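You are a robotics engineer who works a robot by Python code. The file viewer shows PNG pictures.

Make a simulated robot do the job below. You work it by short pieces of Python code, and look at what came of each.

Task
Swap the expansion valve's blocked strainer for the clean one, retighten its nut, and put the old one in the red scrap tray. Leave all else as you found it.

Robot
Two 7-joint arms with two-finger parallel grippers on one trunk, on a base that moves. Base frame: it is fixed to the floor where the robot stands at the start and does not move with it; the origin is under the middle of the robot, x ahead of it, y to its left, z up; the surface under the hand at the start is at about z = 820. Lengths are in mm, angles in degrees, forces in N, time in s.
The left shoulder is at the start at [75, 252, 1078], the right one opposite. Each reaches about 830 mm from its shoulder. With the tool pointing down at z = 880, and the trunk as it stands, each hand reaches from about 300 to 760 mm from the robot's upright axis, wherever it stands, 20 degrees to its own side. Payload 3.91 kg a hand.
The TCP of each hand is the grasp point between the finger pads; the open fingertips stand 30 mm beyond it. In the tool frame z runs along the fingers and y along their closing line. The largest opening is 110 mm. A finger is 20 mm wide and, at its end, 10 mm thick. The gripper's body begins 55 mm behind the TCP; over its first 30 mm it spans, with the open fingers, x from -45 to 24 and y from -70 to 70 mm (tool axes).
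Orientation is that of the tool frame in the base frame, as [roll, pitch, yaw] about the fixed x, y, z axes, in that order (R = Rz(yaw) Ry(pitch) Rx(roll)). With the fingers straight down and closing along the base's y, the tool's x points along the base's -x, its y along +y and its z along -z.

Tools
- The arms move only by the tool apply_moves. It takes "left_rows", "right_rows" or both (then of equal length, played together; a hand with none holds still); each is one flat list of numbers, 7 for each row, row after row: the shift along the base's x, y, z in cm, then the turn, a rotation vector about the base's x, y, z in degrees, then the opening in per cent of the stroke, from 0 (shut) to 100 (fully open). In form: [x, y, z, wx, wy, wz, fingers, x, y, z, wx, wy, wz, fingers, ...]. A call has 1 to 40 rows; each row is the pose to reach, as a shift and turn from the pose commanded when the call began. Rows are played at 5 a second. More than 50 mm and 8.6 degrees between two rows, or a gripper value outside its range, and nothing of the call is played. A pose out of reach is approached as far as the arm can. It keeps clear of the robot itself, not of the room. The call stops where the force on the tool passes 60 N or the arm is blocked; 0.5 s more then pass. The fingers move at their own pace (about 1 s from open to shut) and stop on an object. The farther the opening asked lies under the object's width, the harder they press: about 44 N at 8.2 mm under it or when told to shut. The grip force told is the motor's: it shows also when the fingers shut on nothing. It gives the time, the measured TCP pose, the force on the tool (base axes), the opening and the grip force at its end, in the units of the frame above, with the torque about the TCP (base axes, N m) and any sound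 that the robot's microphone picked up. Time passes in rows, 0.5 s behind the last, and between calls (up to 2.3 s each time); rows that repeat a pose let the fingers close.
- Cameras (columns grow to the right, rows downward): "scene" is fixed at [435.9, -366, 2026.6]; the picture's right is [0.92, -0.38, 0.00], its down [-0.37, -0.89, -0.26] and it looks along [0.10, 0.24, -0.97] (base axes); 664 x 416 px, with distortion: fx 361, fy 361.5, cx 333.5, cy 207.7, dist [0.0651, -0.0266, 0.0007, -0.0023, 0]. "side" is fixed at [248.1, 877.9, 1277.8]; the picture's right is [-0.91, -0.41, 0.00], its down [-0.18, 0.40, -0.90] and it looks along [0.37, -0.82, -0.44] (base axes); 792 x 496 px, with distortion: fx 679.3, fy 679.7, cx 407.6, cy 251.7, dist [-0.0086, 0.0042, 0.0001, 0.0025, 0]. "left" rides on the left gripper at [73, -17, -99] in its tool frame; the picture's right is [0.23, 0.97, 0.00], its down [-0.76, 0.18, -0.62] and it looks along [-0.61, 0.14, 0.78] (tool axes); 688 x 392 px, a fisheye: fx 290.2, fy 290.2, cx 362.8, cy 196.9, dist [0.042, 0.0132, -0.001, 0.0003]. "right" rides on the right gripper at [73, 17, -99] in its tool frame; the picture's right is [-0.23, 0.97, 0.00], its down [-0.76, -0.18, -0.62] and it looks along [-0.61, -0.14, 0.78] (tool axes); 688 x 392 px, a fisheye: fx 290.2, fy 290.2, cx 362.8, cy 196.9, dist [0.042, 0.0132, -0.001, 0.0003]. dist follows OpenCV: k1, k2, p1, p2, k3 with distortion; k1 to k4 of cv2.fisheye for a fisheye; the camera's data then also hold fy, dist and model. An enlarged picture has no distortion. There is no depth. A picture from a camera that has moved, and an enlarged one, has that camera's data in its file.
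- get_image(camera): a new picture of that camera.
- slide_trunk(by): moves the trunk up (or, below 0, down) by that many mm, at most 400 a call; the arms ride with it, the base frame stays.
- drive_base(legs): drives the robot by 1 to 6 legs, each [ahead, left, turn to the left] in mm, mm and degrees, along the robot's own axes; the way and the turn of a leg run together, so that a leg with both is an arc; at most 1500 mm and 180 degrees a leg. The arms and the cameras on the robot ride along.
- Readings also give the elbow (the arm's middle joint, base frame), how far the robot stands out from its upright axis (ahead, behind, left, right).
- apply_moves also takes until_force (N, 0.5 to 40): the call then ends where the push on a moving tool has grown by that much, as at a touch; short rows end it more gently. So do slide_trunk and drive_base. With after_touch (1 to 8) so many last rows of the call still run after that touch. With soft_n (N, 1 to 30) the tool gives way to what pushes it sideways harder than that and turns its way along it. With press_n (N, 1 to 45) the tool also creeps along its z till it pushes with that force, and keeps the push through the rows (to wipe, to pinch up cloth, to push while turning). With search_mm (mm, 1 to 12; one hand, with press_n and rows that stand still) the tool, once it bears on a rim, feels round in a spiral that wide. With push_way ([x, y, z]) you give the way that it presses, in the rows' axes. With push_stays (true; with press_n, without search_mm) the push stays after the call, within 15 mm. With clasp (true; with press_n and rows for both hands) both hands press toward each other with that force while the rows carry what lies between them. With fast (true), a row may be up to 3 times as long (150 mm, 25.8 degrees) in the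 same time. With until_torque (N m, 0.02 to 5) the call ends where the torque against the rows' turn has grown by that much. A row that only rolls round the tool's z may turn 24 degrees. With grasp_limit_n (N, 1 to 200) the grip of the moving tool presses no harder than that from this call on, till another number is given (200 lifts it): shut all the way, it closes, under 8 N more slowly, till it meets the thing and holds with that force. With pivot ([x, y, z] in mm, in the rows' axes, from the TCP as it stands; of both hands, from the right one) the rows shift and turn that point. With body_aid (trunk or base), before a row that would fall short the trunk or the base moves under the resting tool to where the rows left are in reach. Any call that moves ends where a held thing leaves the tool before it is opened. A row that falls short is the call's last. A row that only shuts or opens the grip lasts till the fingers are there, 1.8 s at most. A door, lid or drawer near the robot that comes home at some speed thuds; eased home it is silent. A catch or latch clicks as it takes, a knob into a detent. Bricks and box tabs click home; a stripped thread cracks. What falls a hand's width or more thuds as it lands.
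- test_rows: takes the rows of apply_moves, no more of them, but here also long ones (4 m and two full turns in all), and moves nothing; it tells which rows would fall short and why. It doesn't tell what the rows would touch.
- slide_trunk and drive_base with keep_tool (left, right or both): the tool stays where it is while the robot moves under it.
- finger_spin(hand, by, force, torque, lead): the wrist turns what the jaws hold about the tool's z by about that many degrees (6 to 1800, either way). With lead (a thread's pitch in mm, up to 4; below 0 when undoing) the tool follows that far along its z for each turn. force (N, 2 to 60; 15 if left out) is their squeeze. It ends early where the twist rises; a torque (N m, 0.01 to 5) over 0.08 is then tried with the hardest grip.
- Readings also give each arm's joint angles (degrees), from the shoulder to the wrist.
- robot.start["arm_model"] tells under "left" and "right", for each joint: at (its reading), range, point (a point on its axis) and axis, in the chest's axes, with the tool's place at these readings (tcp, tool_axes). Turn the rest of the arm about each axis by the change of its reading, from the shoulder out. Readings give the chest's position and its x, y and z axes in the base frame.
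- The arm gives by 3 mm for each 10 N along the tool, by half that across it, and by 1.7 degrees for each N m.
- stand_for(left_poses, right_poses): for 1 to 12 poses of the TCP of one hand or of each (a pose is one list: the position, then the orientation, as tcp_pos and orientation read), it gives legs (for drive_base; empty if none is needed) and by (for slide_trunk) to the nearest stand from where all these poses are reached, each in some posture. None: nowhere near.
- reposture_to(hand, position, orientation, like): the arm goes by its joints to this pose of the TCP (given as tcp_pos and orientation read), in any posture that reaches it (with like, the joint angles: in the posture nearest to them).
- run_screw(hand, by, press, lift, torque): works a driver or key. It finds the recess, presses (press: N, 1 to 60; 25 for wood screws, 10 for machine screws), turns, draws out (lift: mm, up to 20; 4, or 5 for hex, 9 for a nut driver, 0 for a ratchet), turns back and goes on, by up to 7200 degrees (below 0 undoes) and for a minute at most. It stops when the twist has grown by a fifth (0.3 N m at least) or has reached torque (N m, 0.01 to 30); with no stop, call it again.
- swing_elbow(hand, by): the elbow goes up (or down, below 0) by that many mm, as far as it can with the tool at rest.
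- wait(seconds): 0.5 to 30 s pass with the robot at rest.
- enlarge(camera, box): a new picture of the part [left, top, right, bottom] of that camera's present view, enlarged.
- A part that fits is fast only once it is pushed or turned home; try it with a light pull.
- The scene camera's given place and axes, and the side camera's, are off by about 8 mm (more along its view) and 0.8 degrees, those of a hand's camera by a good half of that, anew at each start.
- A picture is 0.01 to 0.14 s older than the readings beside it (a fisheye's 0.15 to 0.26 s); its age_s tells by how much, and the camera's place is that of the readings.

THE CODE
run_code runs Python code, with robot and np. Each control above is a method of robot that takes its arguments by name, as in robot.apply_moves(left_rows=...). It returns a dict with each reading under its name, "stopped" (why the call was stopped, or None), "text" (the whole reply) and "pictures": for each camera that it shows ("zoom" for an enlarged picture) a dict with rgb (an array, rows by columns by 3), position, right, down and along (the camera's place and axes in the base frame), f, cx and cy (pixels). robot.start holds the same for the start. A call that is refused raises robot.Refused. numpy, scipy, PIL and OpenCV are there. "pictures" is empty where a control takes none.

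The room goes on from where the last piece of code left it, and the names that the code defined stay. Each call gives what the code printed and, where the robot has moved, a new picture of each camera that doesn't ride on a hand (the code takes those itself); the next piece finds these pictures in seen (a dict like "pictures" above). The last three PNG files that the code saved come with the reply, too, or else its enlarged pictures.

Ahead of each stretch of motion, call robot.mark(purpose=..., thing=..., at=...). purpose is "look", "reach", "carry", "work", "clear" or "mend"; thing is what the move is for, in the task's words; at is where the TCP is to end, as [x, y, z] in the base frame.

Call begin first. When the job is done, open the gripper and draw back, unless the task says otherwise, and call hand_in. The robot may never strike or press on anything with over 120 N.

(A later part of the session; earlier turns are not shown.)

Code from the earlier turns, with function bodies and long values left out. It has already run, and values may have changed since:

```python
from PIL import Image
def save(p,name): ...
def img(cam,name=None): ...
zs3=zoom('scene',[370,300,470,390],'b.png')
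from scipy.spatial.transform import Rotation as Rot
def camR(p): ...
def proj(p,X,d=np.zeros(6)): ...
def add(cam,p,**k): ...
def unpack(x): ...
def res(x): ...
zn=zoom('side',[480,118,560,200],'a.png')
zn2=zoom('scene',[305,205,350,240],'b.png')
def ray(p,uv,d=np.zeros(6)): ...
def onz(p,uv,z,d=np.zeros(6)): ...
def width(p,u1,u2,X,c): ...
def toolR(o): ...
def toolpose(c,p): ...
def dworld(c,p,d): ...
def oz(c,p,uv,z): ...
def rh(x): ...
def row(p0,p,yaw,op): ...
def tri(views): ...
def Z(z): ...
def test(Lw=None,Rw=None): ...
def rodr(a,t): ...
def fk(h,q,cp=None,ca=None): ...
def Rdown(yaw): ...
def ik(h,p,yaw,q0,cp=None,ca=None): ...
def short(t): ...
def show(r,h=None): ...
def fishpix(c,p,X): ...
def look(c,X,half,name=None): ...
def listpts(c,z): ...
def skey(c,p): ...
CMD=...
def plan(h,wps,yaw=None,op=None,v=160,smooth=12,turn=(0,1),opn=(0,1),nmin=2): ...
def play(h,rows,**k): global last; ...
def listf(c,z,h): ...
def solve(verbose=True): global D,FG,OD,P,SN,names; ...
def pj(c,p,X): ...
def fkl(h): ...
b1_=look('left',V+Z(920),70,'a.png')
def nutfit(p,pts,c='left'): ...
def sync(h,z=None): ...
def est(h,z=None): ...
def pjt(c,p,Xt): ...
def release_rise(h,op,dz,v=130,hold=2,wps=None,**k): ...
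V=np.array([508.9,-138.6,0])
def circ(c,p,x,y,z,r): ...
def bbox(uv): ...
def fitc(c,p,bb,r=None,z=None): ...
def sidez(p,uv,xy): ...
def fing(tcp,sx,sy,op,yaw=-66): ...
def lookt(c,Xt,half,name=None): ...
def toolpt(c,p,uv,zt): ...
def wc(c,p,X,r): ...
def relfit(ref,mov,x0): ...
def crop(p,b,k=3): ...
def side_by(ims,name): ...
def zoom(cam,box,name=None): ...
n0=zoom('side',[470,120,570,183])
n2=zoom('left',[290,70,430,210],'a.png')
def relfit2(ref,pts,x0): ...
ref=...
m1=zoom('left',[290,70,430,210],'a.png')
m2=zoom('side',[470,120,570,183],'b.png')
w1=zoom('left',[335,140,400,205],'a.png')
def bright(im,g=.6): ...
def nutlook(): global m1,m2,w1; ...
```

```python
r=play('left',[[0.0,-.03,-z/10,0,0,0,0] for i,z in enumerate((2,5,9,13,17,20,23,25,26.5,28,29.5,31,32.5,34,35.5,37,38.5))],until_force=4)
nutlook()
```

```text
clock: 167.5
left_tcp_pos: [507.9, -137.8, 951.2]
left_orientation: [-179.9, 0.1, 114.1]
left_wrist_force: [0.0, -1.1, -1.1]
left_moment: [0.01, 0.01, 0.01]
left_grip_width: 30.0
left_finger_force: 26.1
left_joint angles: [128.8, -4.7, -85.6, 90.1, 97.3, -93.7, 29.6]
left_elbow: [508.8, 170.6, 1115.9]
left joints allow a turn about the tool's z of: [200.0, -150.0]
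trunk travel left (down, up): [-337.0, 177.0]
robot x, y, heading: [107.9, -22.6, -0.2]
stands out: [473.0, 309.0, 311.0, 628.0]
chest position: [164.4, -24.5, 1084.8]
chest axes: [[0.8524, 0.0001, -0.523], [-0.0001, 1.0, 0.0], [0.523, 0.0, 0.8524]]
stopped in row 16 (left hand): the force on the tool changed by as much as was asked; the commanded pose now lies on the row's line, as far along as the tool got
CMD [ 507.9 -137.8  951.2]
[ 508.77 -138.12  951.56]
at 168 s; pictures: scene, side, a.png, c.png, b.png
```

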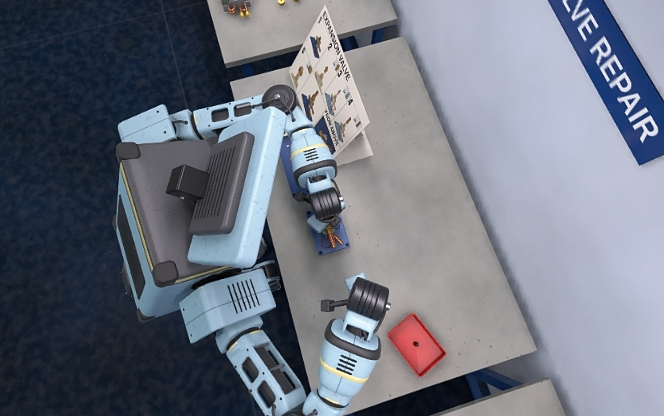

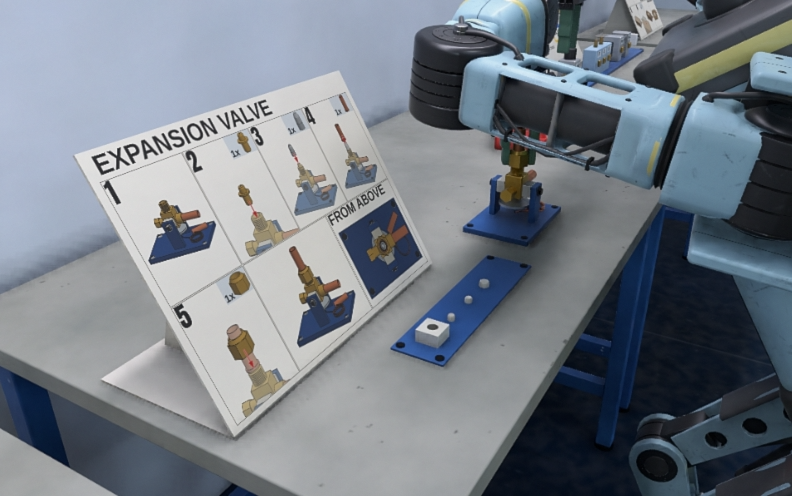

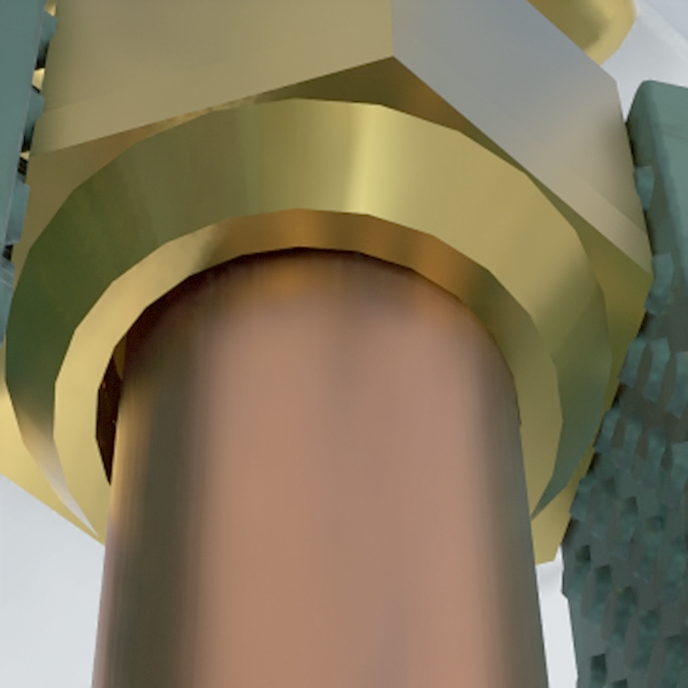

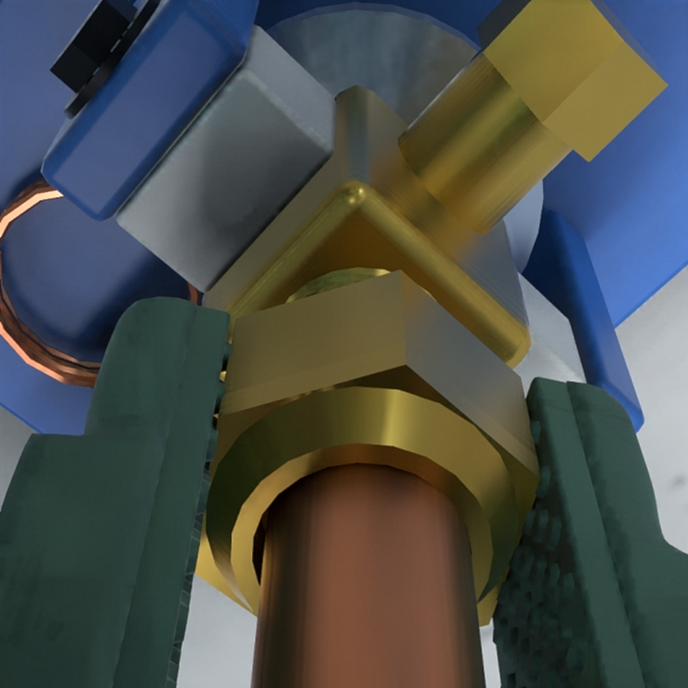

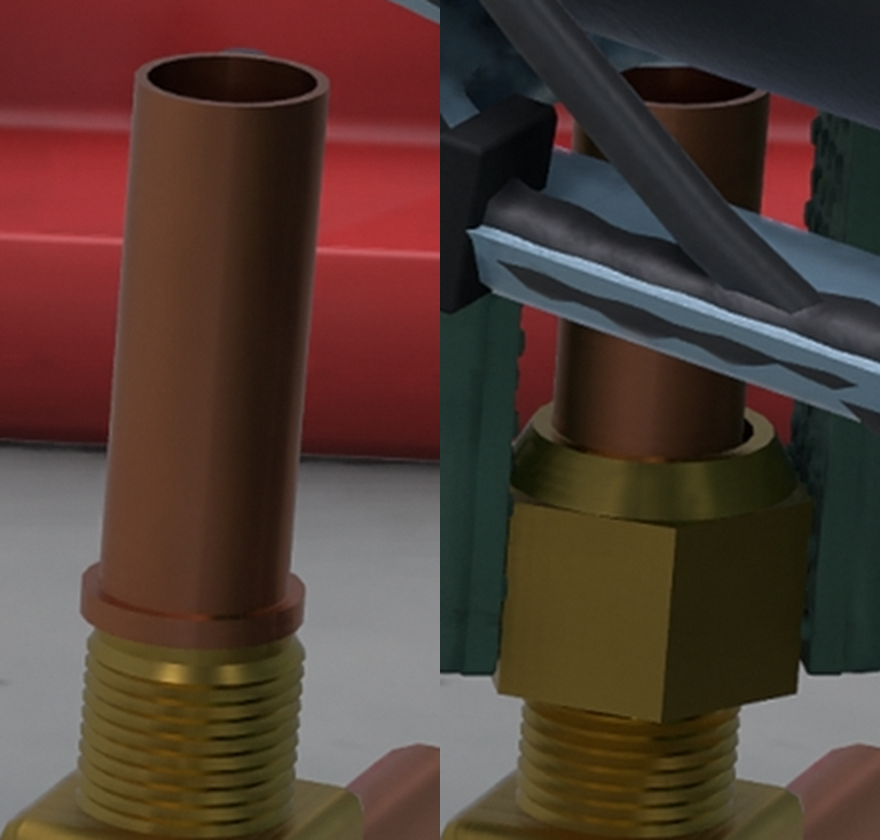

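```python
robot.mark(purpose='work',thing="the valve's nut",at=[509.3,-138.5,943.5])
BOXN=[280,80,440,240]
s0=zoom('left',BOXN); e0=est('left',s0); s0r=look('right',V+Z(925),28)
r=robot.finger_spin(hand='left',by=720,force=20,lead=2); last=r; show(r,'left')
s1=zoom('left',BOXN,'a.png'); print(e0,est('left',s1)); s1s=zoom('side',[470,120,570,183],'b.png'); s1r=look('right',V+Z(925),28); side_by([crop(p,(0,100,688,600),1) for p in (s0r,s1r)],'c.png')
```

```text
clock: 194.0
left_tcp_pos: [509.8, -138.7, 949.0]
left_orientation: [-179.7, 0.4, -65.9]
left_wrist_force: [-0.8, 0.1, 0.9]
left_mean force: [-0.04, -0.12, 0.06]
left_moment: [-0.01, -0.01, -0.01]
left_grip_width: 45.5
left_finger_force: 0.1
left_joint angles: [113.6, -8.2, -71.1, 89.7, 81.5, -110.4, -150.8]
left_elbow: [505.8, 153.3, 1039.5]
trunk travel left (down, up): [-337.0, 177.0]
robot x, y, heading: [107.9, -22.6, -0.2]
stands out: [474.0, 309.0, 314.0, 628.0]
chest position: [164.4, -24.4, 1084.9]
chest axes: [[0.8524, 0.0, -0.5229], [-0.0001, 1.0, 0.0], [0.5229, 0.0001, 0.8524]]
fingers rolled: 720.0
strokes: 5
[ 508.77 -138.12  951.56] [ 509.87 -138.79  949.2 ]
at 194 s; pictures: scene, side, a.png, b.png, c.png
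```

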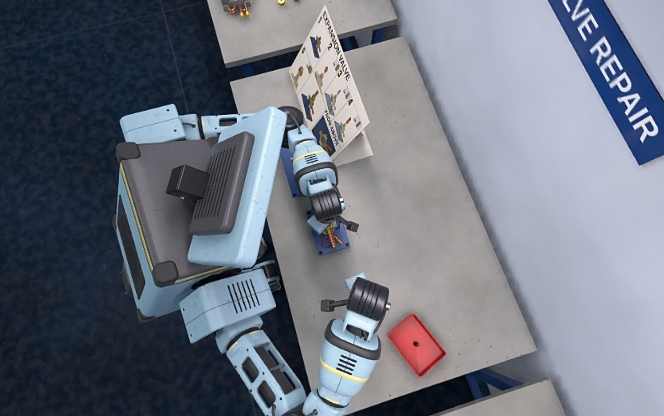

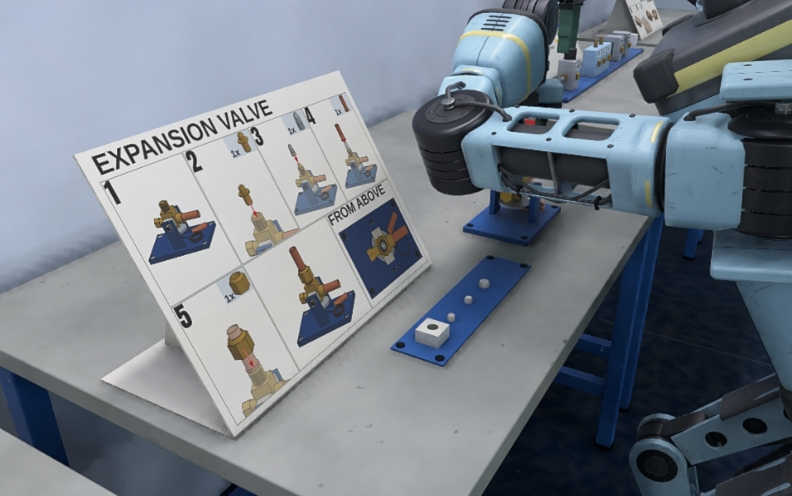

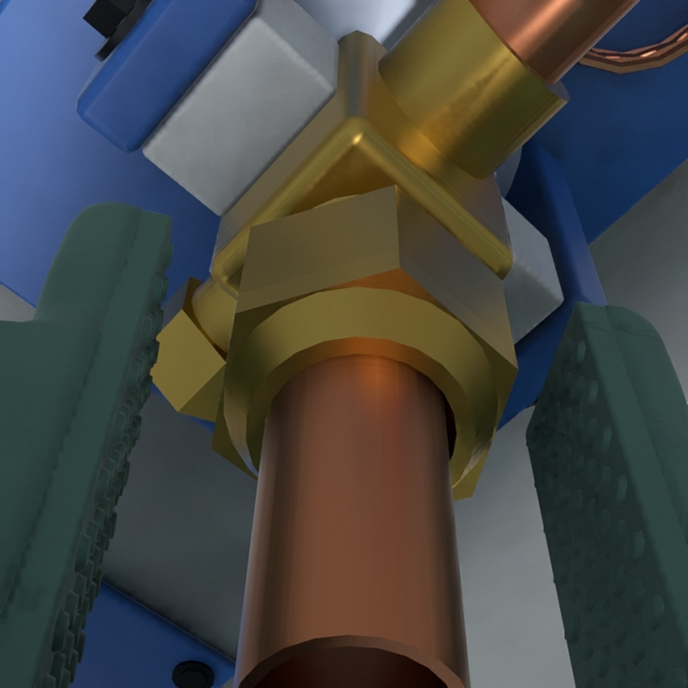

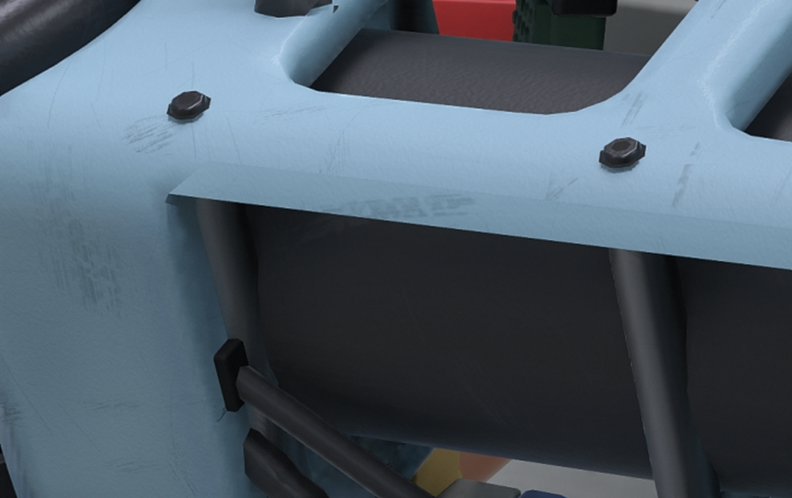

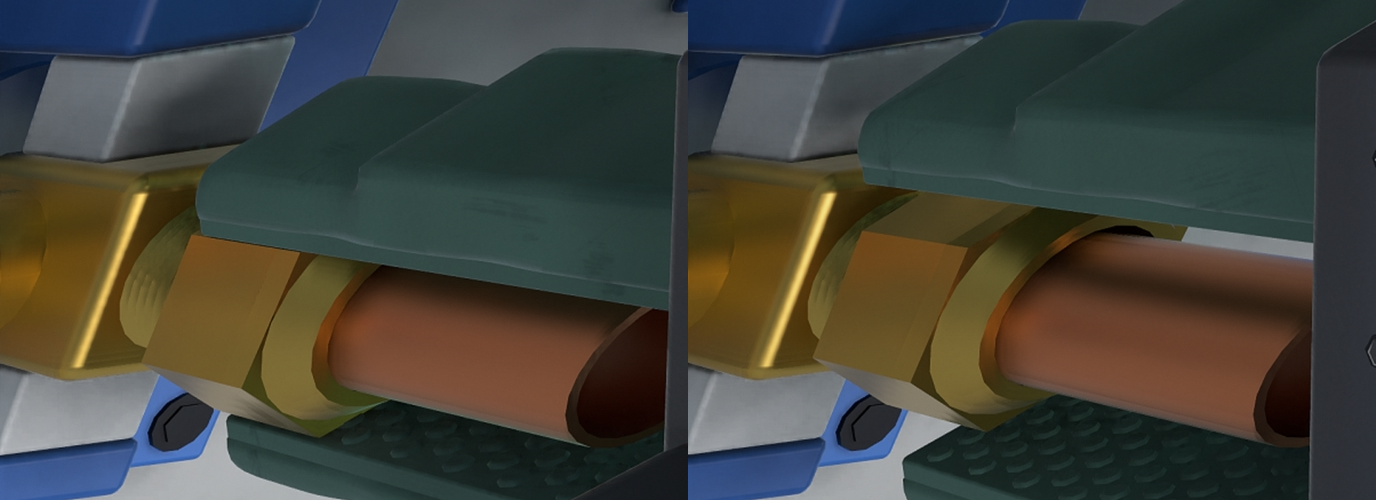

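```python
r=robot.finger_spin(hand='left',by=1080,force=20,lead=2,torque=0.5); last=r; show(r,'left')
s2=zoom('left',BOXN,'a.png'); print(est('left',s2)); s2r=look('right',V+Z(925),28); side_by([crop(p,(0,100,688,600),1) for p in (s1r,s2r)],'c.png')
```

```text
clock: 239.5
left_tcp_pos: [510.8, -140.0, 944.9]
left_orientation: [-179.9, -0.6, 105.2]
left_wrist_force: [0.3, 0.4, 0.2]
left_mean force: [-0.25, 0.05, -0.27]
left_moment: [-0.01, 0.03, 0.04]
left_grip_width: 46.2
left_finger_force: 0.0
left_joint angles: [107.8, -10.2, -66.0, 89.6, 75.0, -116.0, 18.8]
left_elbow: [496.5, 139.6, 1010.9]
trunk travel left (down, up): [-337.0, 177.0]
robot x, y, heading: [107.9, -22.6, -0.2]
stands out: [472.0, 309.0, 316.0, 628.0]
chest position: [164.5, -24.4, 1084.9]
chest axes: [[0.8524, 0.0, -0.5229], [0.0, 1.0, 0.0], [0.5229, 0.0, 0.8524]]
fingers rolled: 723.0
strokes: 8
stopped: the twist at the wrist rose to the torque asked for
[ 510.27 -138.97  945.18]
at 240 s; pictures: scene, side, a.png, c.png
```

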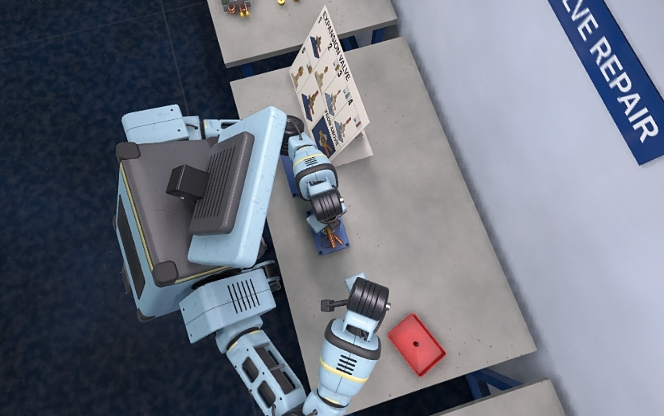

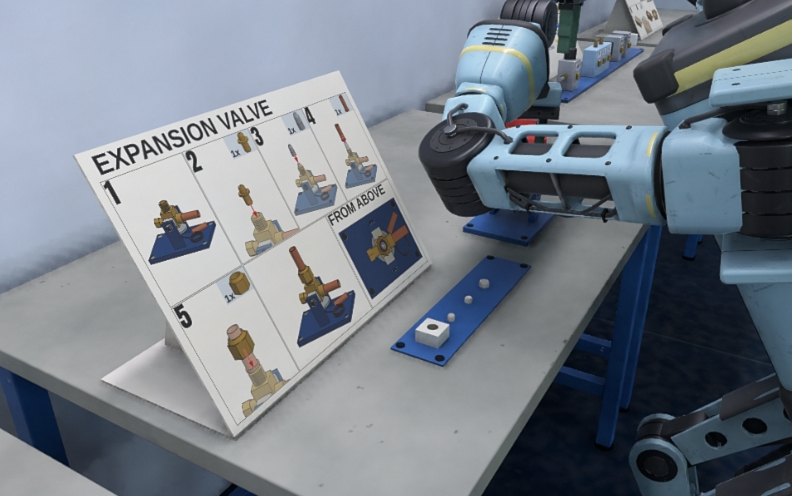

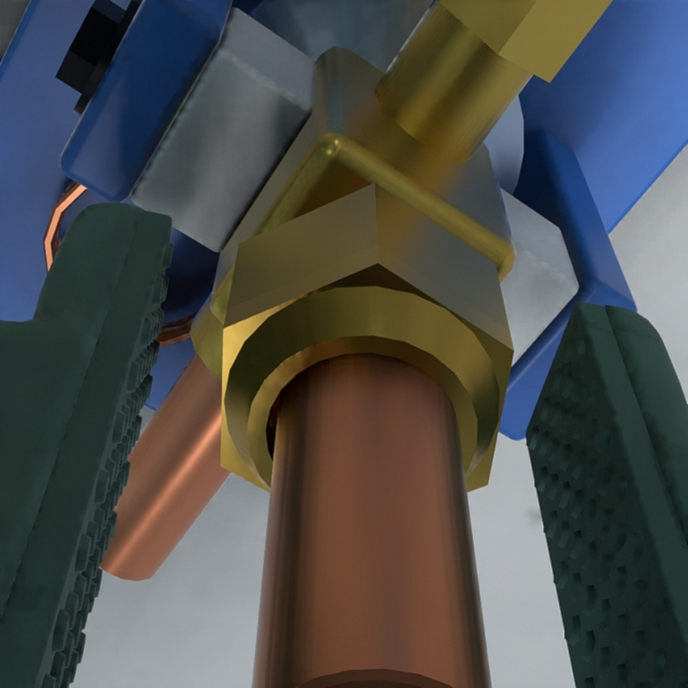

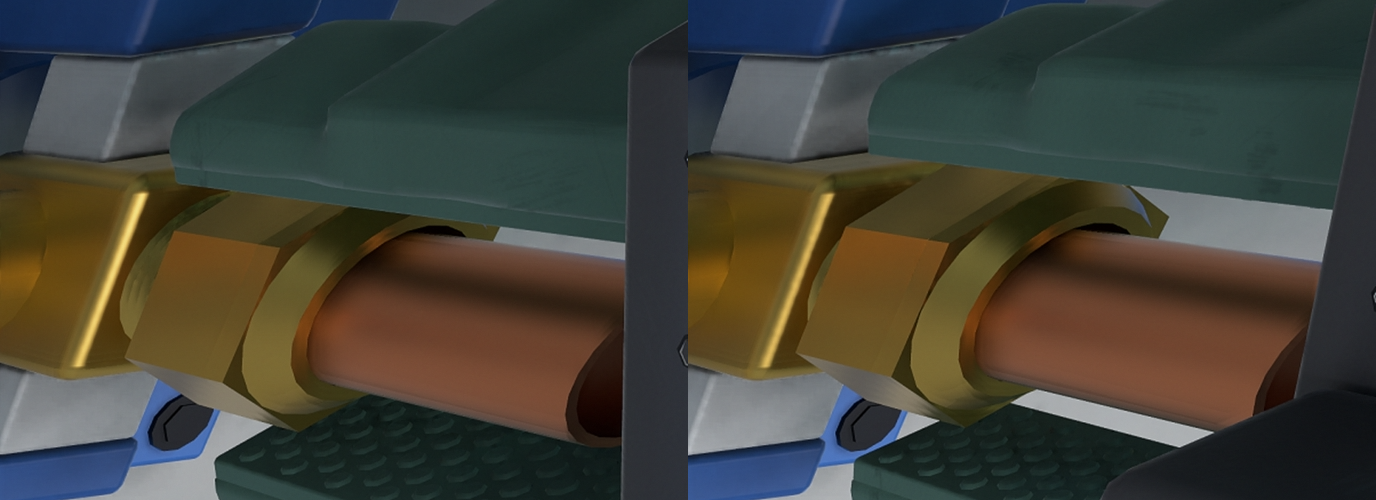

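```python
nf=nutfit(s2,[((375,183),0,0),((378,263),0,1),((513,349),1,1),((489,485),2,1),((220,466),-2,1),((223,327),-1,1),((239,243),-1,0),((497,264),1,0)]); print(nf)
t,Rt=toolpose('left',s2); yaw=Rot.from_matrix(Rt).as_euler('xyz',degrees=True); print(yaw,'nut corner az',yaw[2]-nf[0][3],'bottom',est('left',s2)+Rt@nf[0][:3])
t,Rt=toolpose('left',b1_); yaw=Rot.from_matrix(Rt).as_euler('xyz',degrees=True); print('orig',yaw[2]+1.06,yaw[2]+.4)
nf1=nutfit(s1,[((396,184),0,0),((400,267),0,1),((518,368),1,1),((471,497),2,1),((211,449),-2,1),((236,313),-1,1),((252,226),-1,0)]); print(nf1,Rot.from_matrix(toolpose('left',s1)[1]).as_euler('xyz',degrees=True))
```

```text
(array([ 0.13, -0.06, 32.72, -7.98]), np.float64(1.7789704302828113))
[-179.85   -0.45  105.09] nut corner az 113.06782671960248 bottom [ 510.03 -138.64  912.46]
orig 114.89447702822969 114.23447702822969
(array([-0.14, -0.11, 33.25,  0.03]), np.float64(1.871024320361414)) [-179.71    0.42  -66.07]
at 240 s; pictures: none, as the robot has not moved
```

```python
sync('left',s2); CMD['left'][2]=42
END=np.array([500,60,1130.])
rows=plan('left',[CMD['left'][0]+Z(105),END],op=70,smooth=14,v=120,opn=(0,.25))
t=robot.test_rows(left_rows=[float(x) for x in rows.ravel()])['text']; print(t); print(np.round(rows[:8,:3]*10))
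if 'every row' in t:
    robot.mark(purpose='clear',thing="the valve's nut",at=[float(x) for x in END])
    r=play('left',rows)
    f1=zoom('side',[480,118,560,200]); side_by([crop(p,(230,0,570,440),2) for p in (zn,f1)],'a.png')
    f2=zoom('scene',[305,205,350,240]); side_by([crop(p,(160,60,500,350),2) for p in (zn2,f2)],'b.png')
    f3=zoom('scene',[370,300,470,390]); side_by([crop(p,(140,30,500,390),2) for p in (zs3,f3)],'c.png')
```

```text
every row is in reach
[[  0.   0.  11.]
 [  0.   0.  26.]
 [  0.   0.  47.]
 [ -0.   0.  71.]
 [ -0.   3.  97.]
 [ -1.  22. 114.]
 [ -3.  51. 125.]
 [ -4.  80. 137.]]
clock: 242.7
left_tcp_pos: [497.3, 60.5, 1127.9]
left_orientation: [179.8, -0.5, 105.1]
left_wrist_force: [0.1, -0.5, -0.1]
left_moment: [-0.01, -0.01, 0.0]
left_grip_width: 77.2
left_finger_force: 0.0
left_joint angles: [146.6, 25.9, -74.7, 105.9, 120.2, -107.8, 12.9]
left_elbow: [461.2, 345.0, 1209.4]
left joints allow a turn about the tool's z of: [190.0, -170.0]
trunk travel left (down, up): [-337.0, 177.0]
robot x, y, heading: [107.9, -22.6, -0.2]
stands out: [452.0, 309.0, 438.0, 627.0]
chest position: [165.9, -26.7, 1084.3]
chest axes: [[0.852, 0.0, -0.5235], [0.0, 1.0, -0.0001], [0.5235, 0.0001, 0.852]]
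CMD [ 500.   60. 1130.]
at 243 s; pictures: scene, side, a.png, b.png, c.png
```

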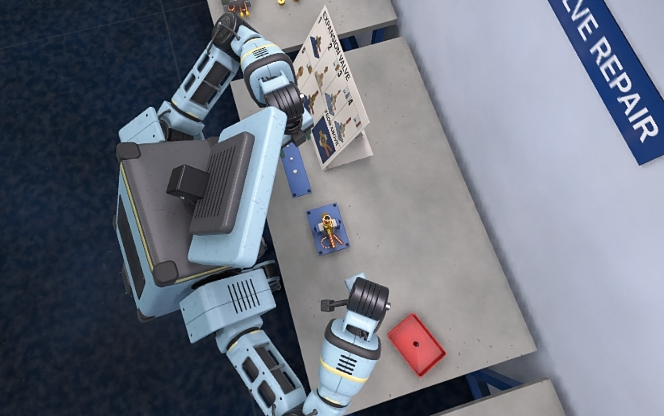

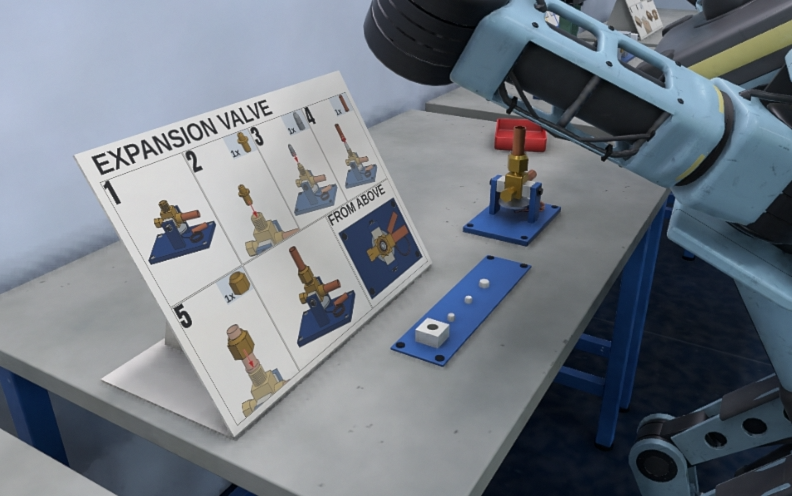

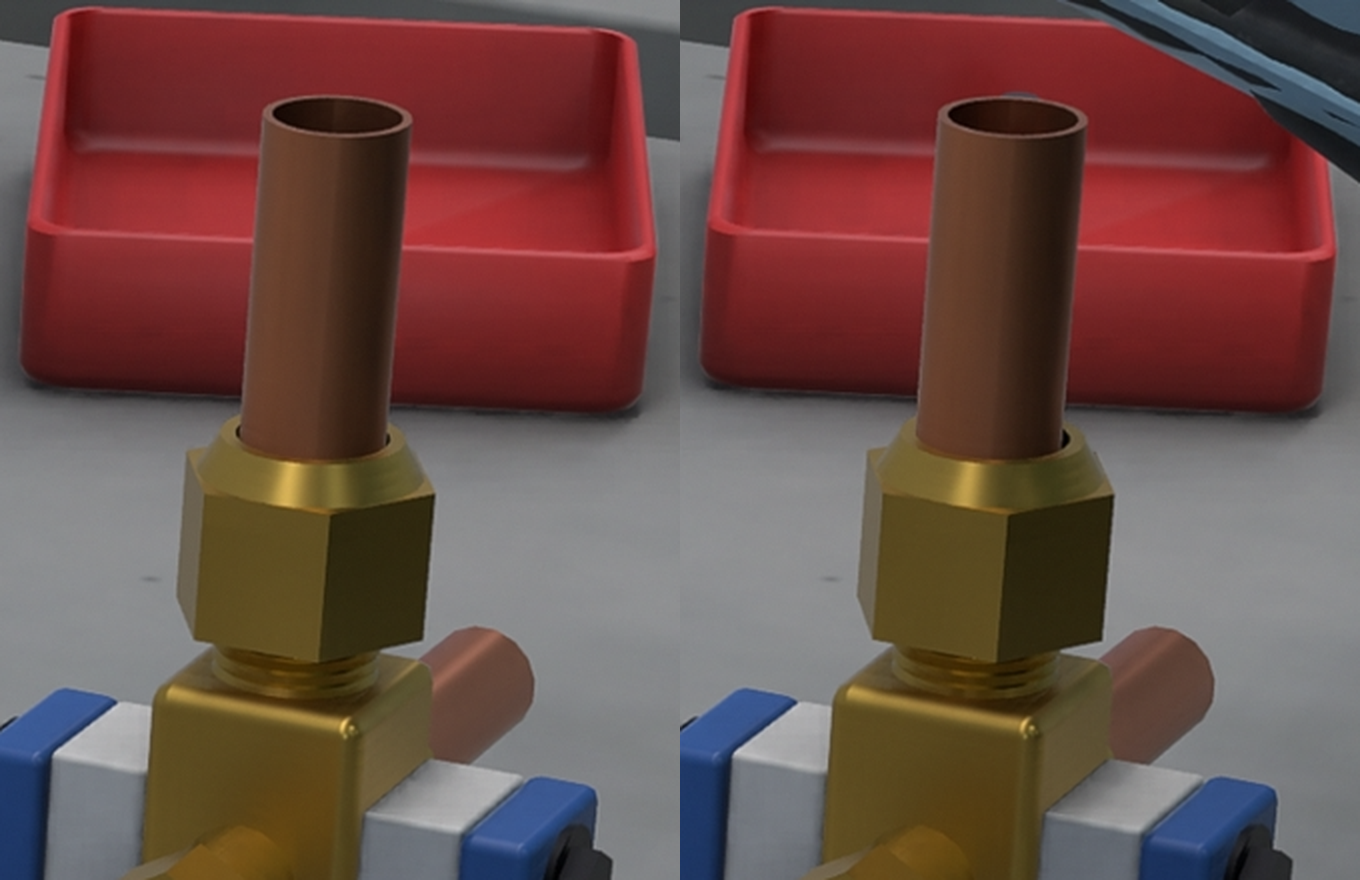

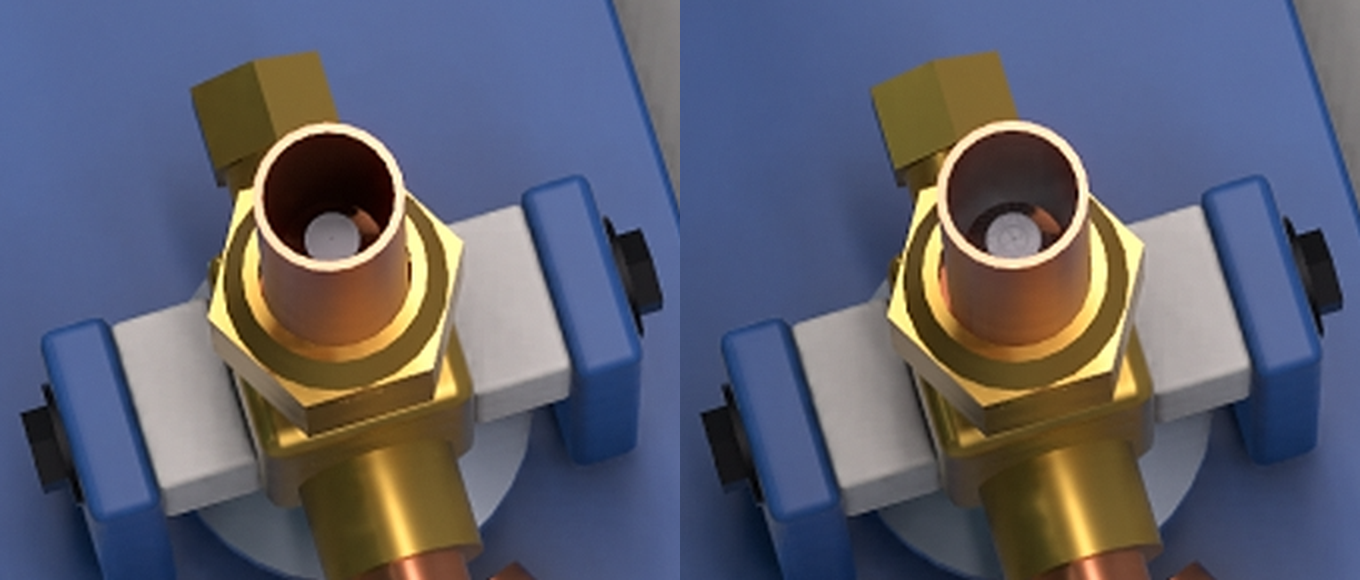

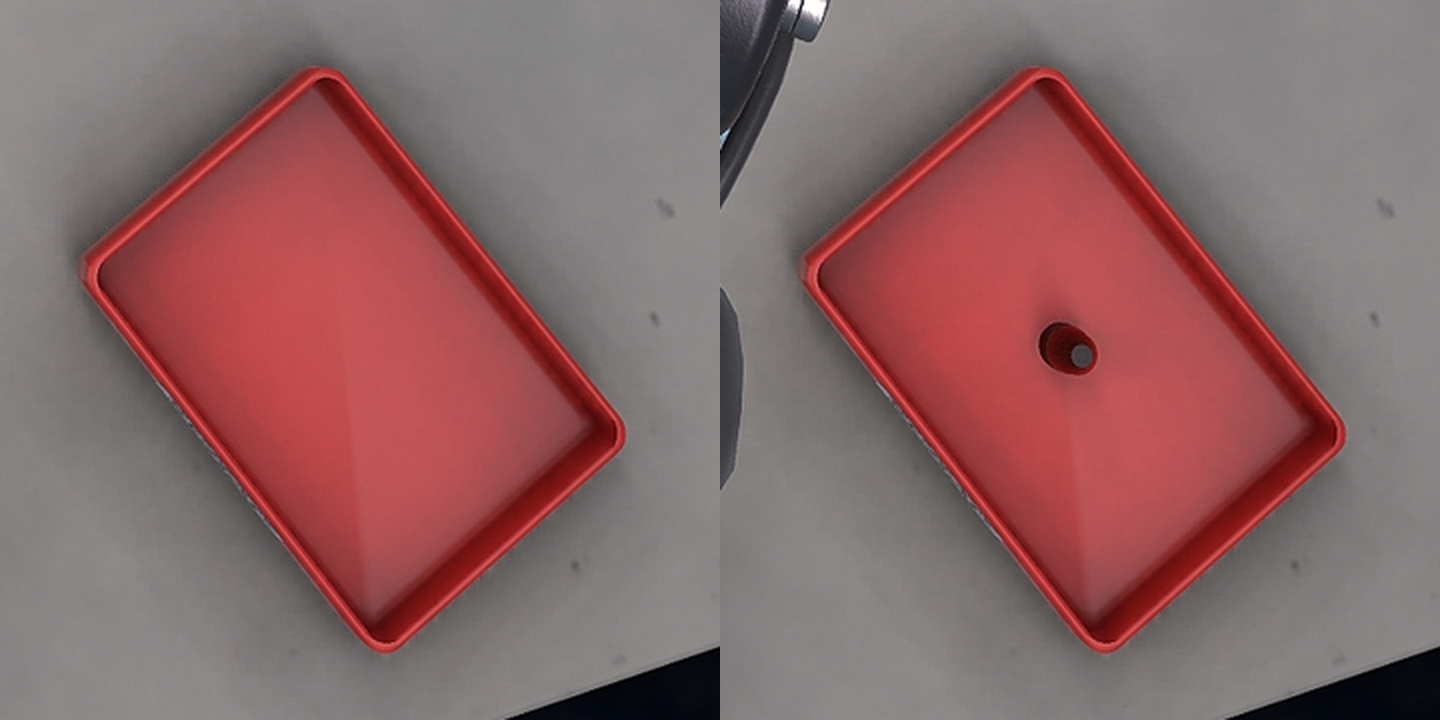

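Request:
hand_in()

```text
Handed in.
```

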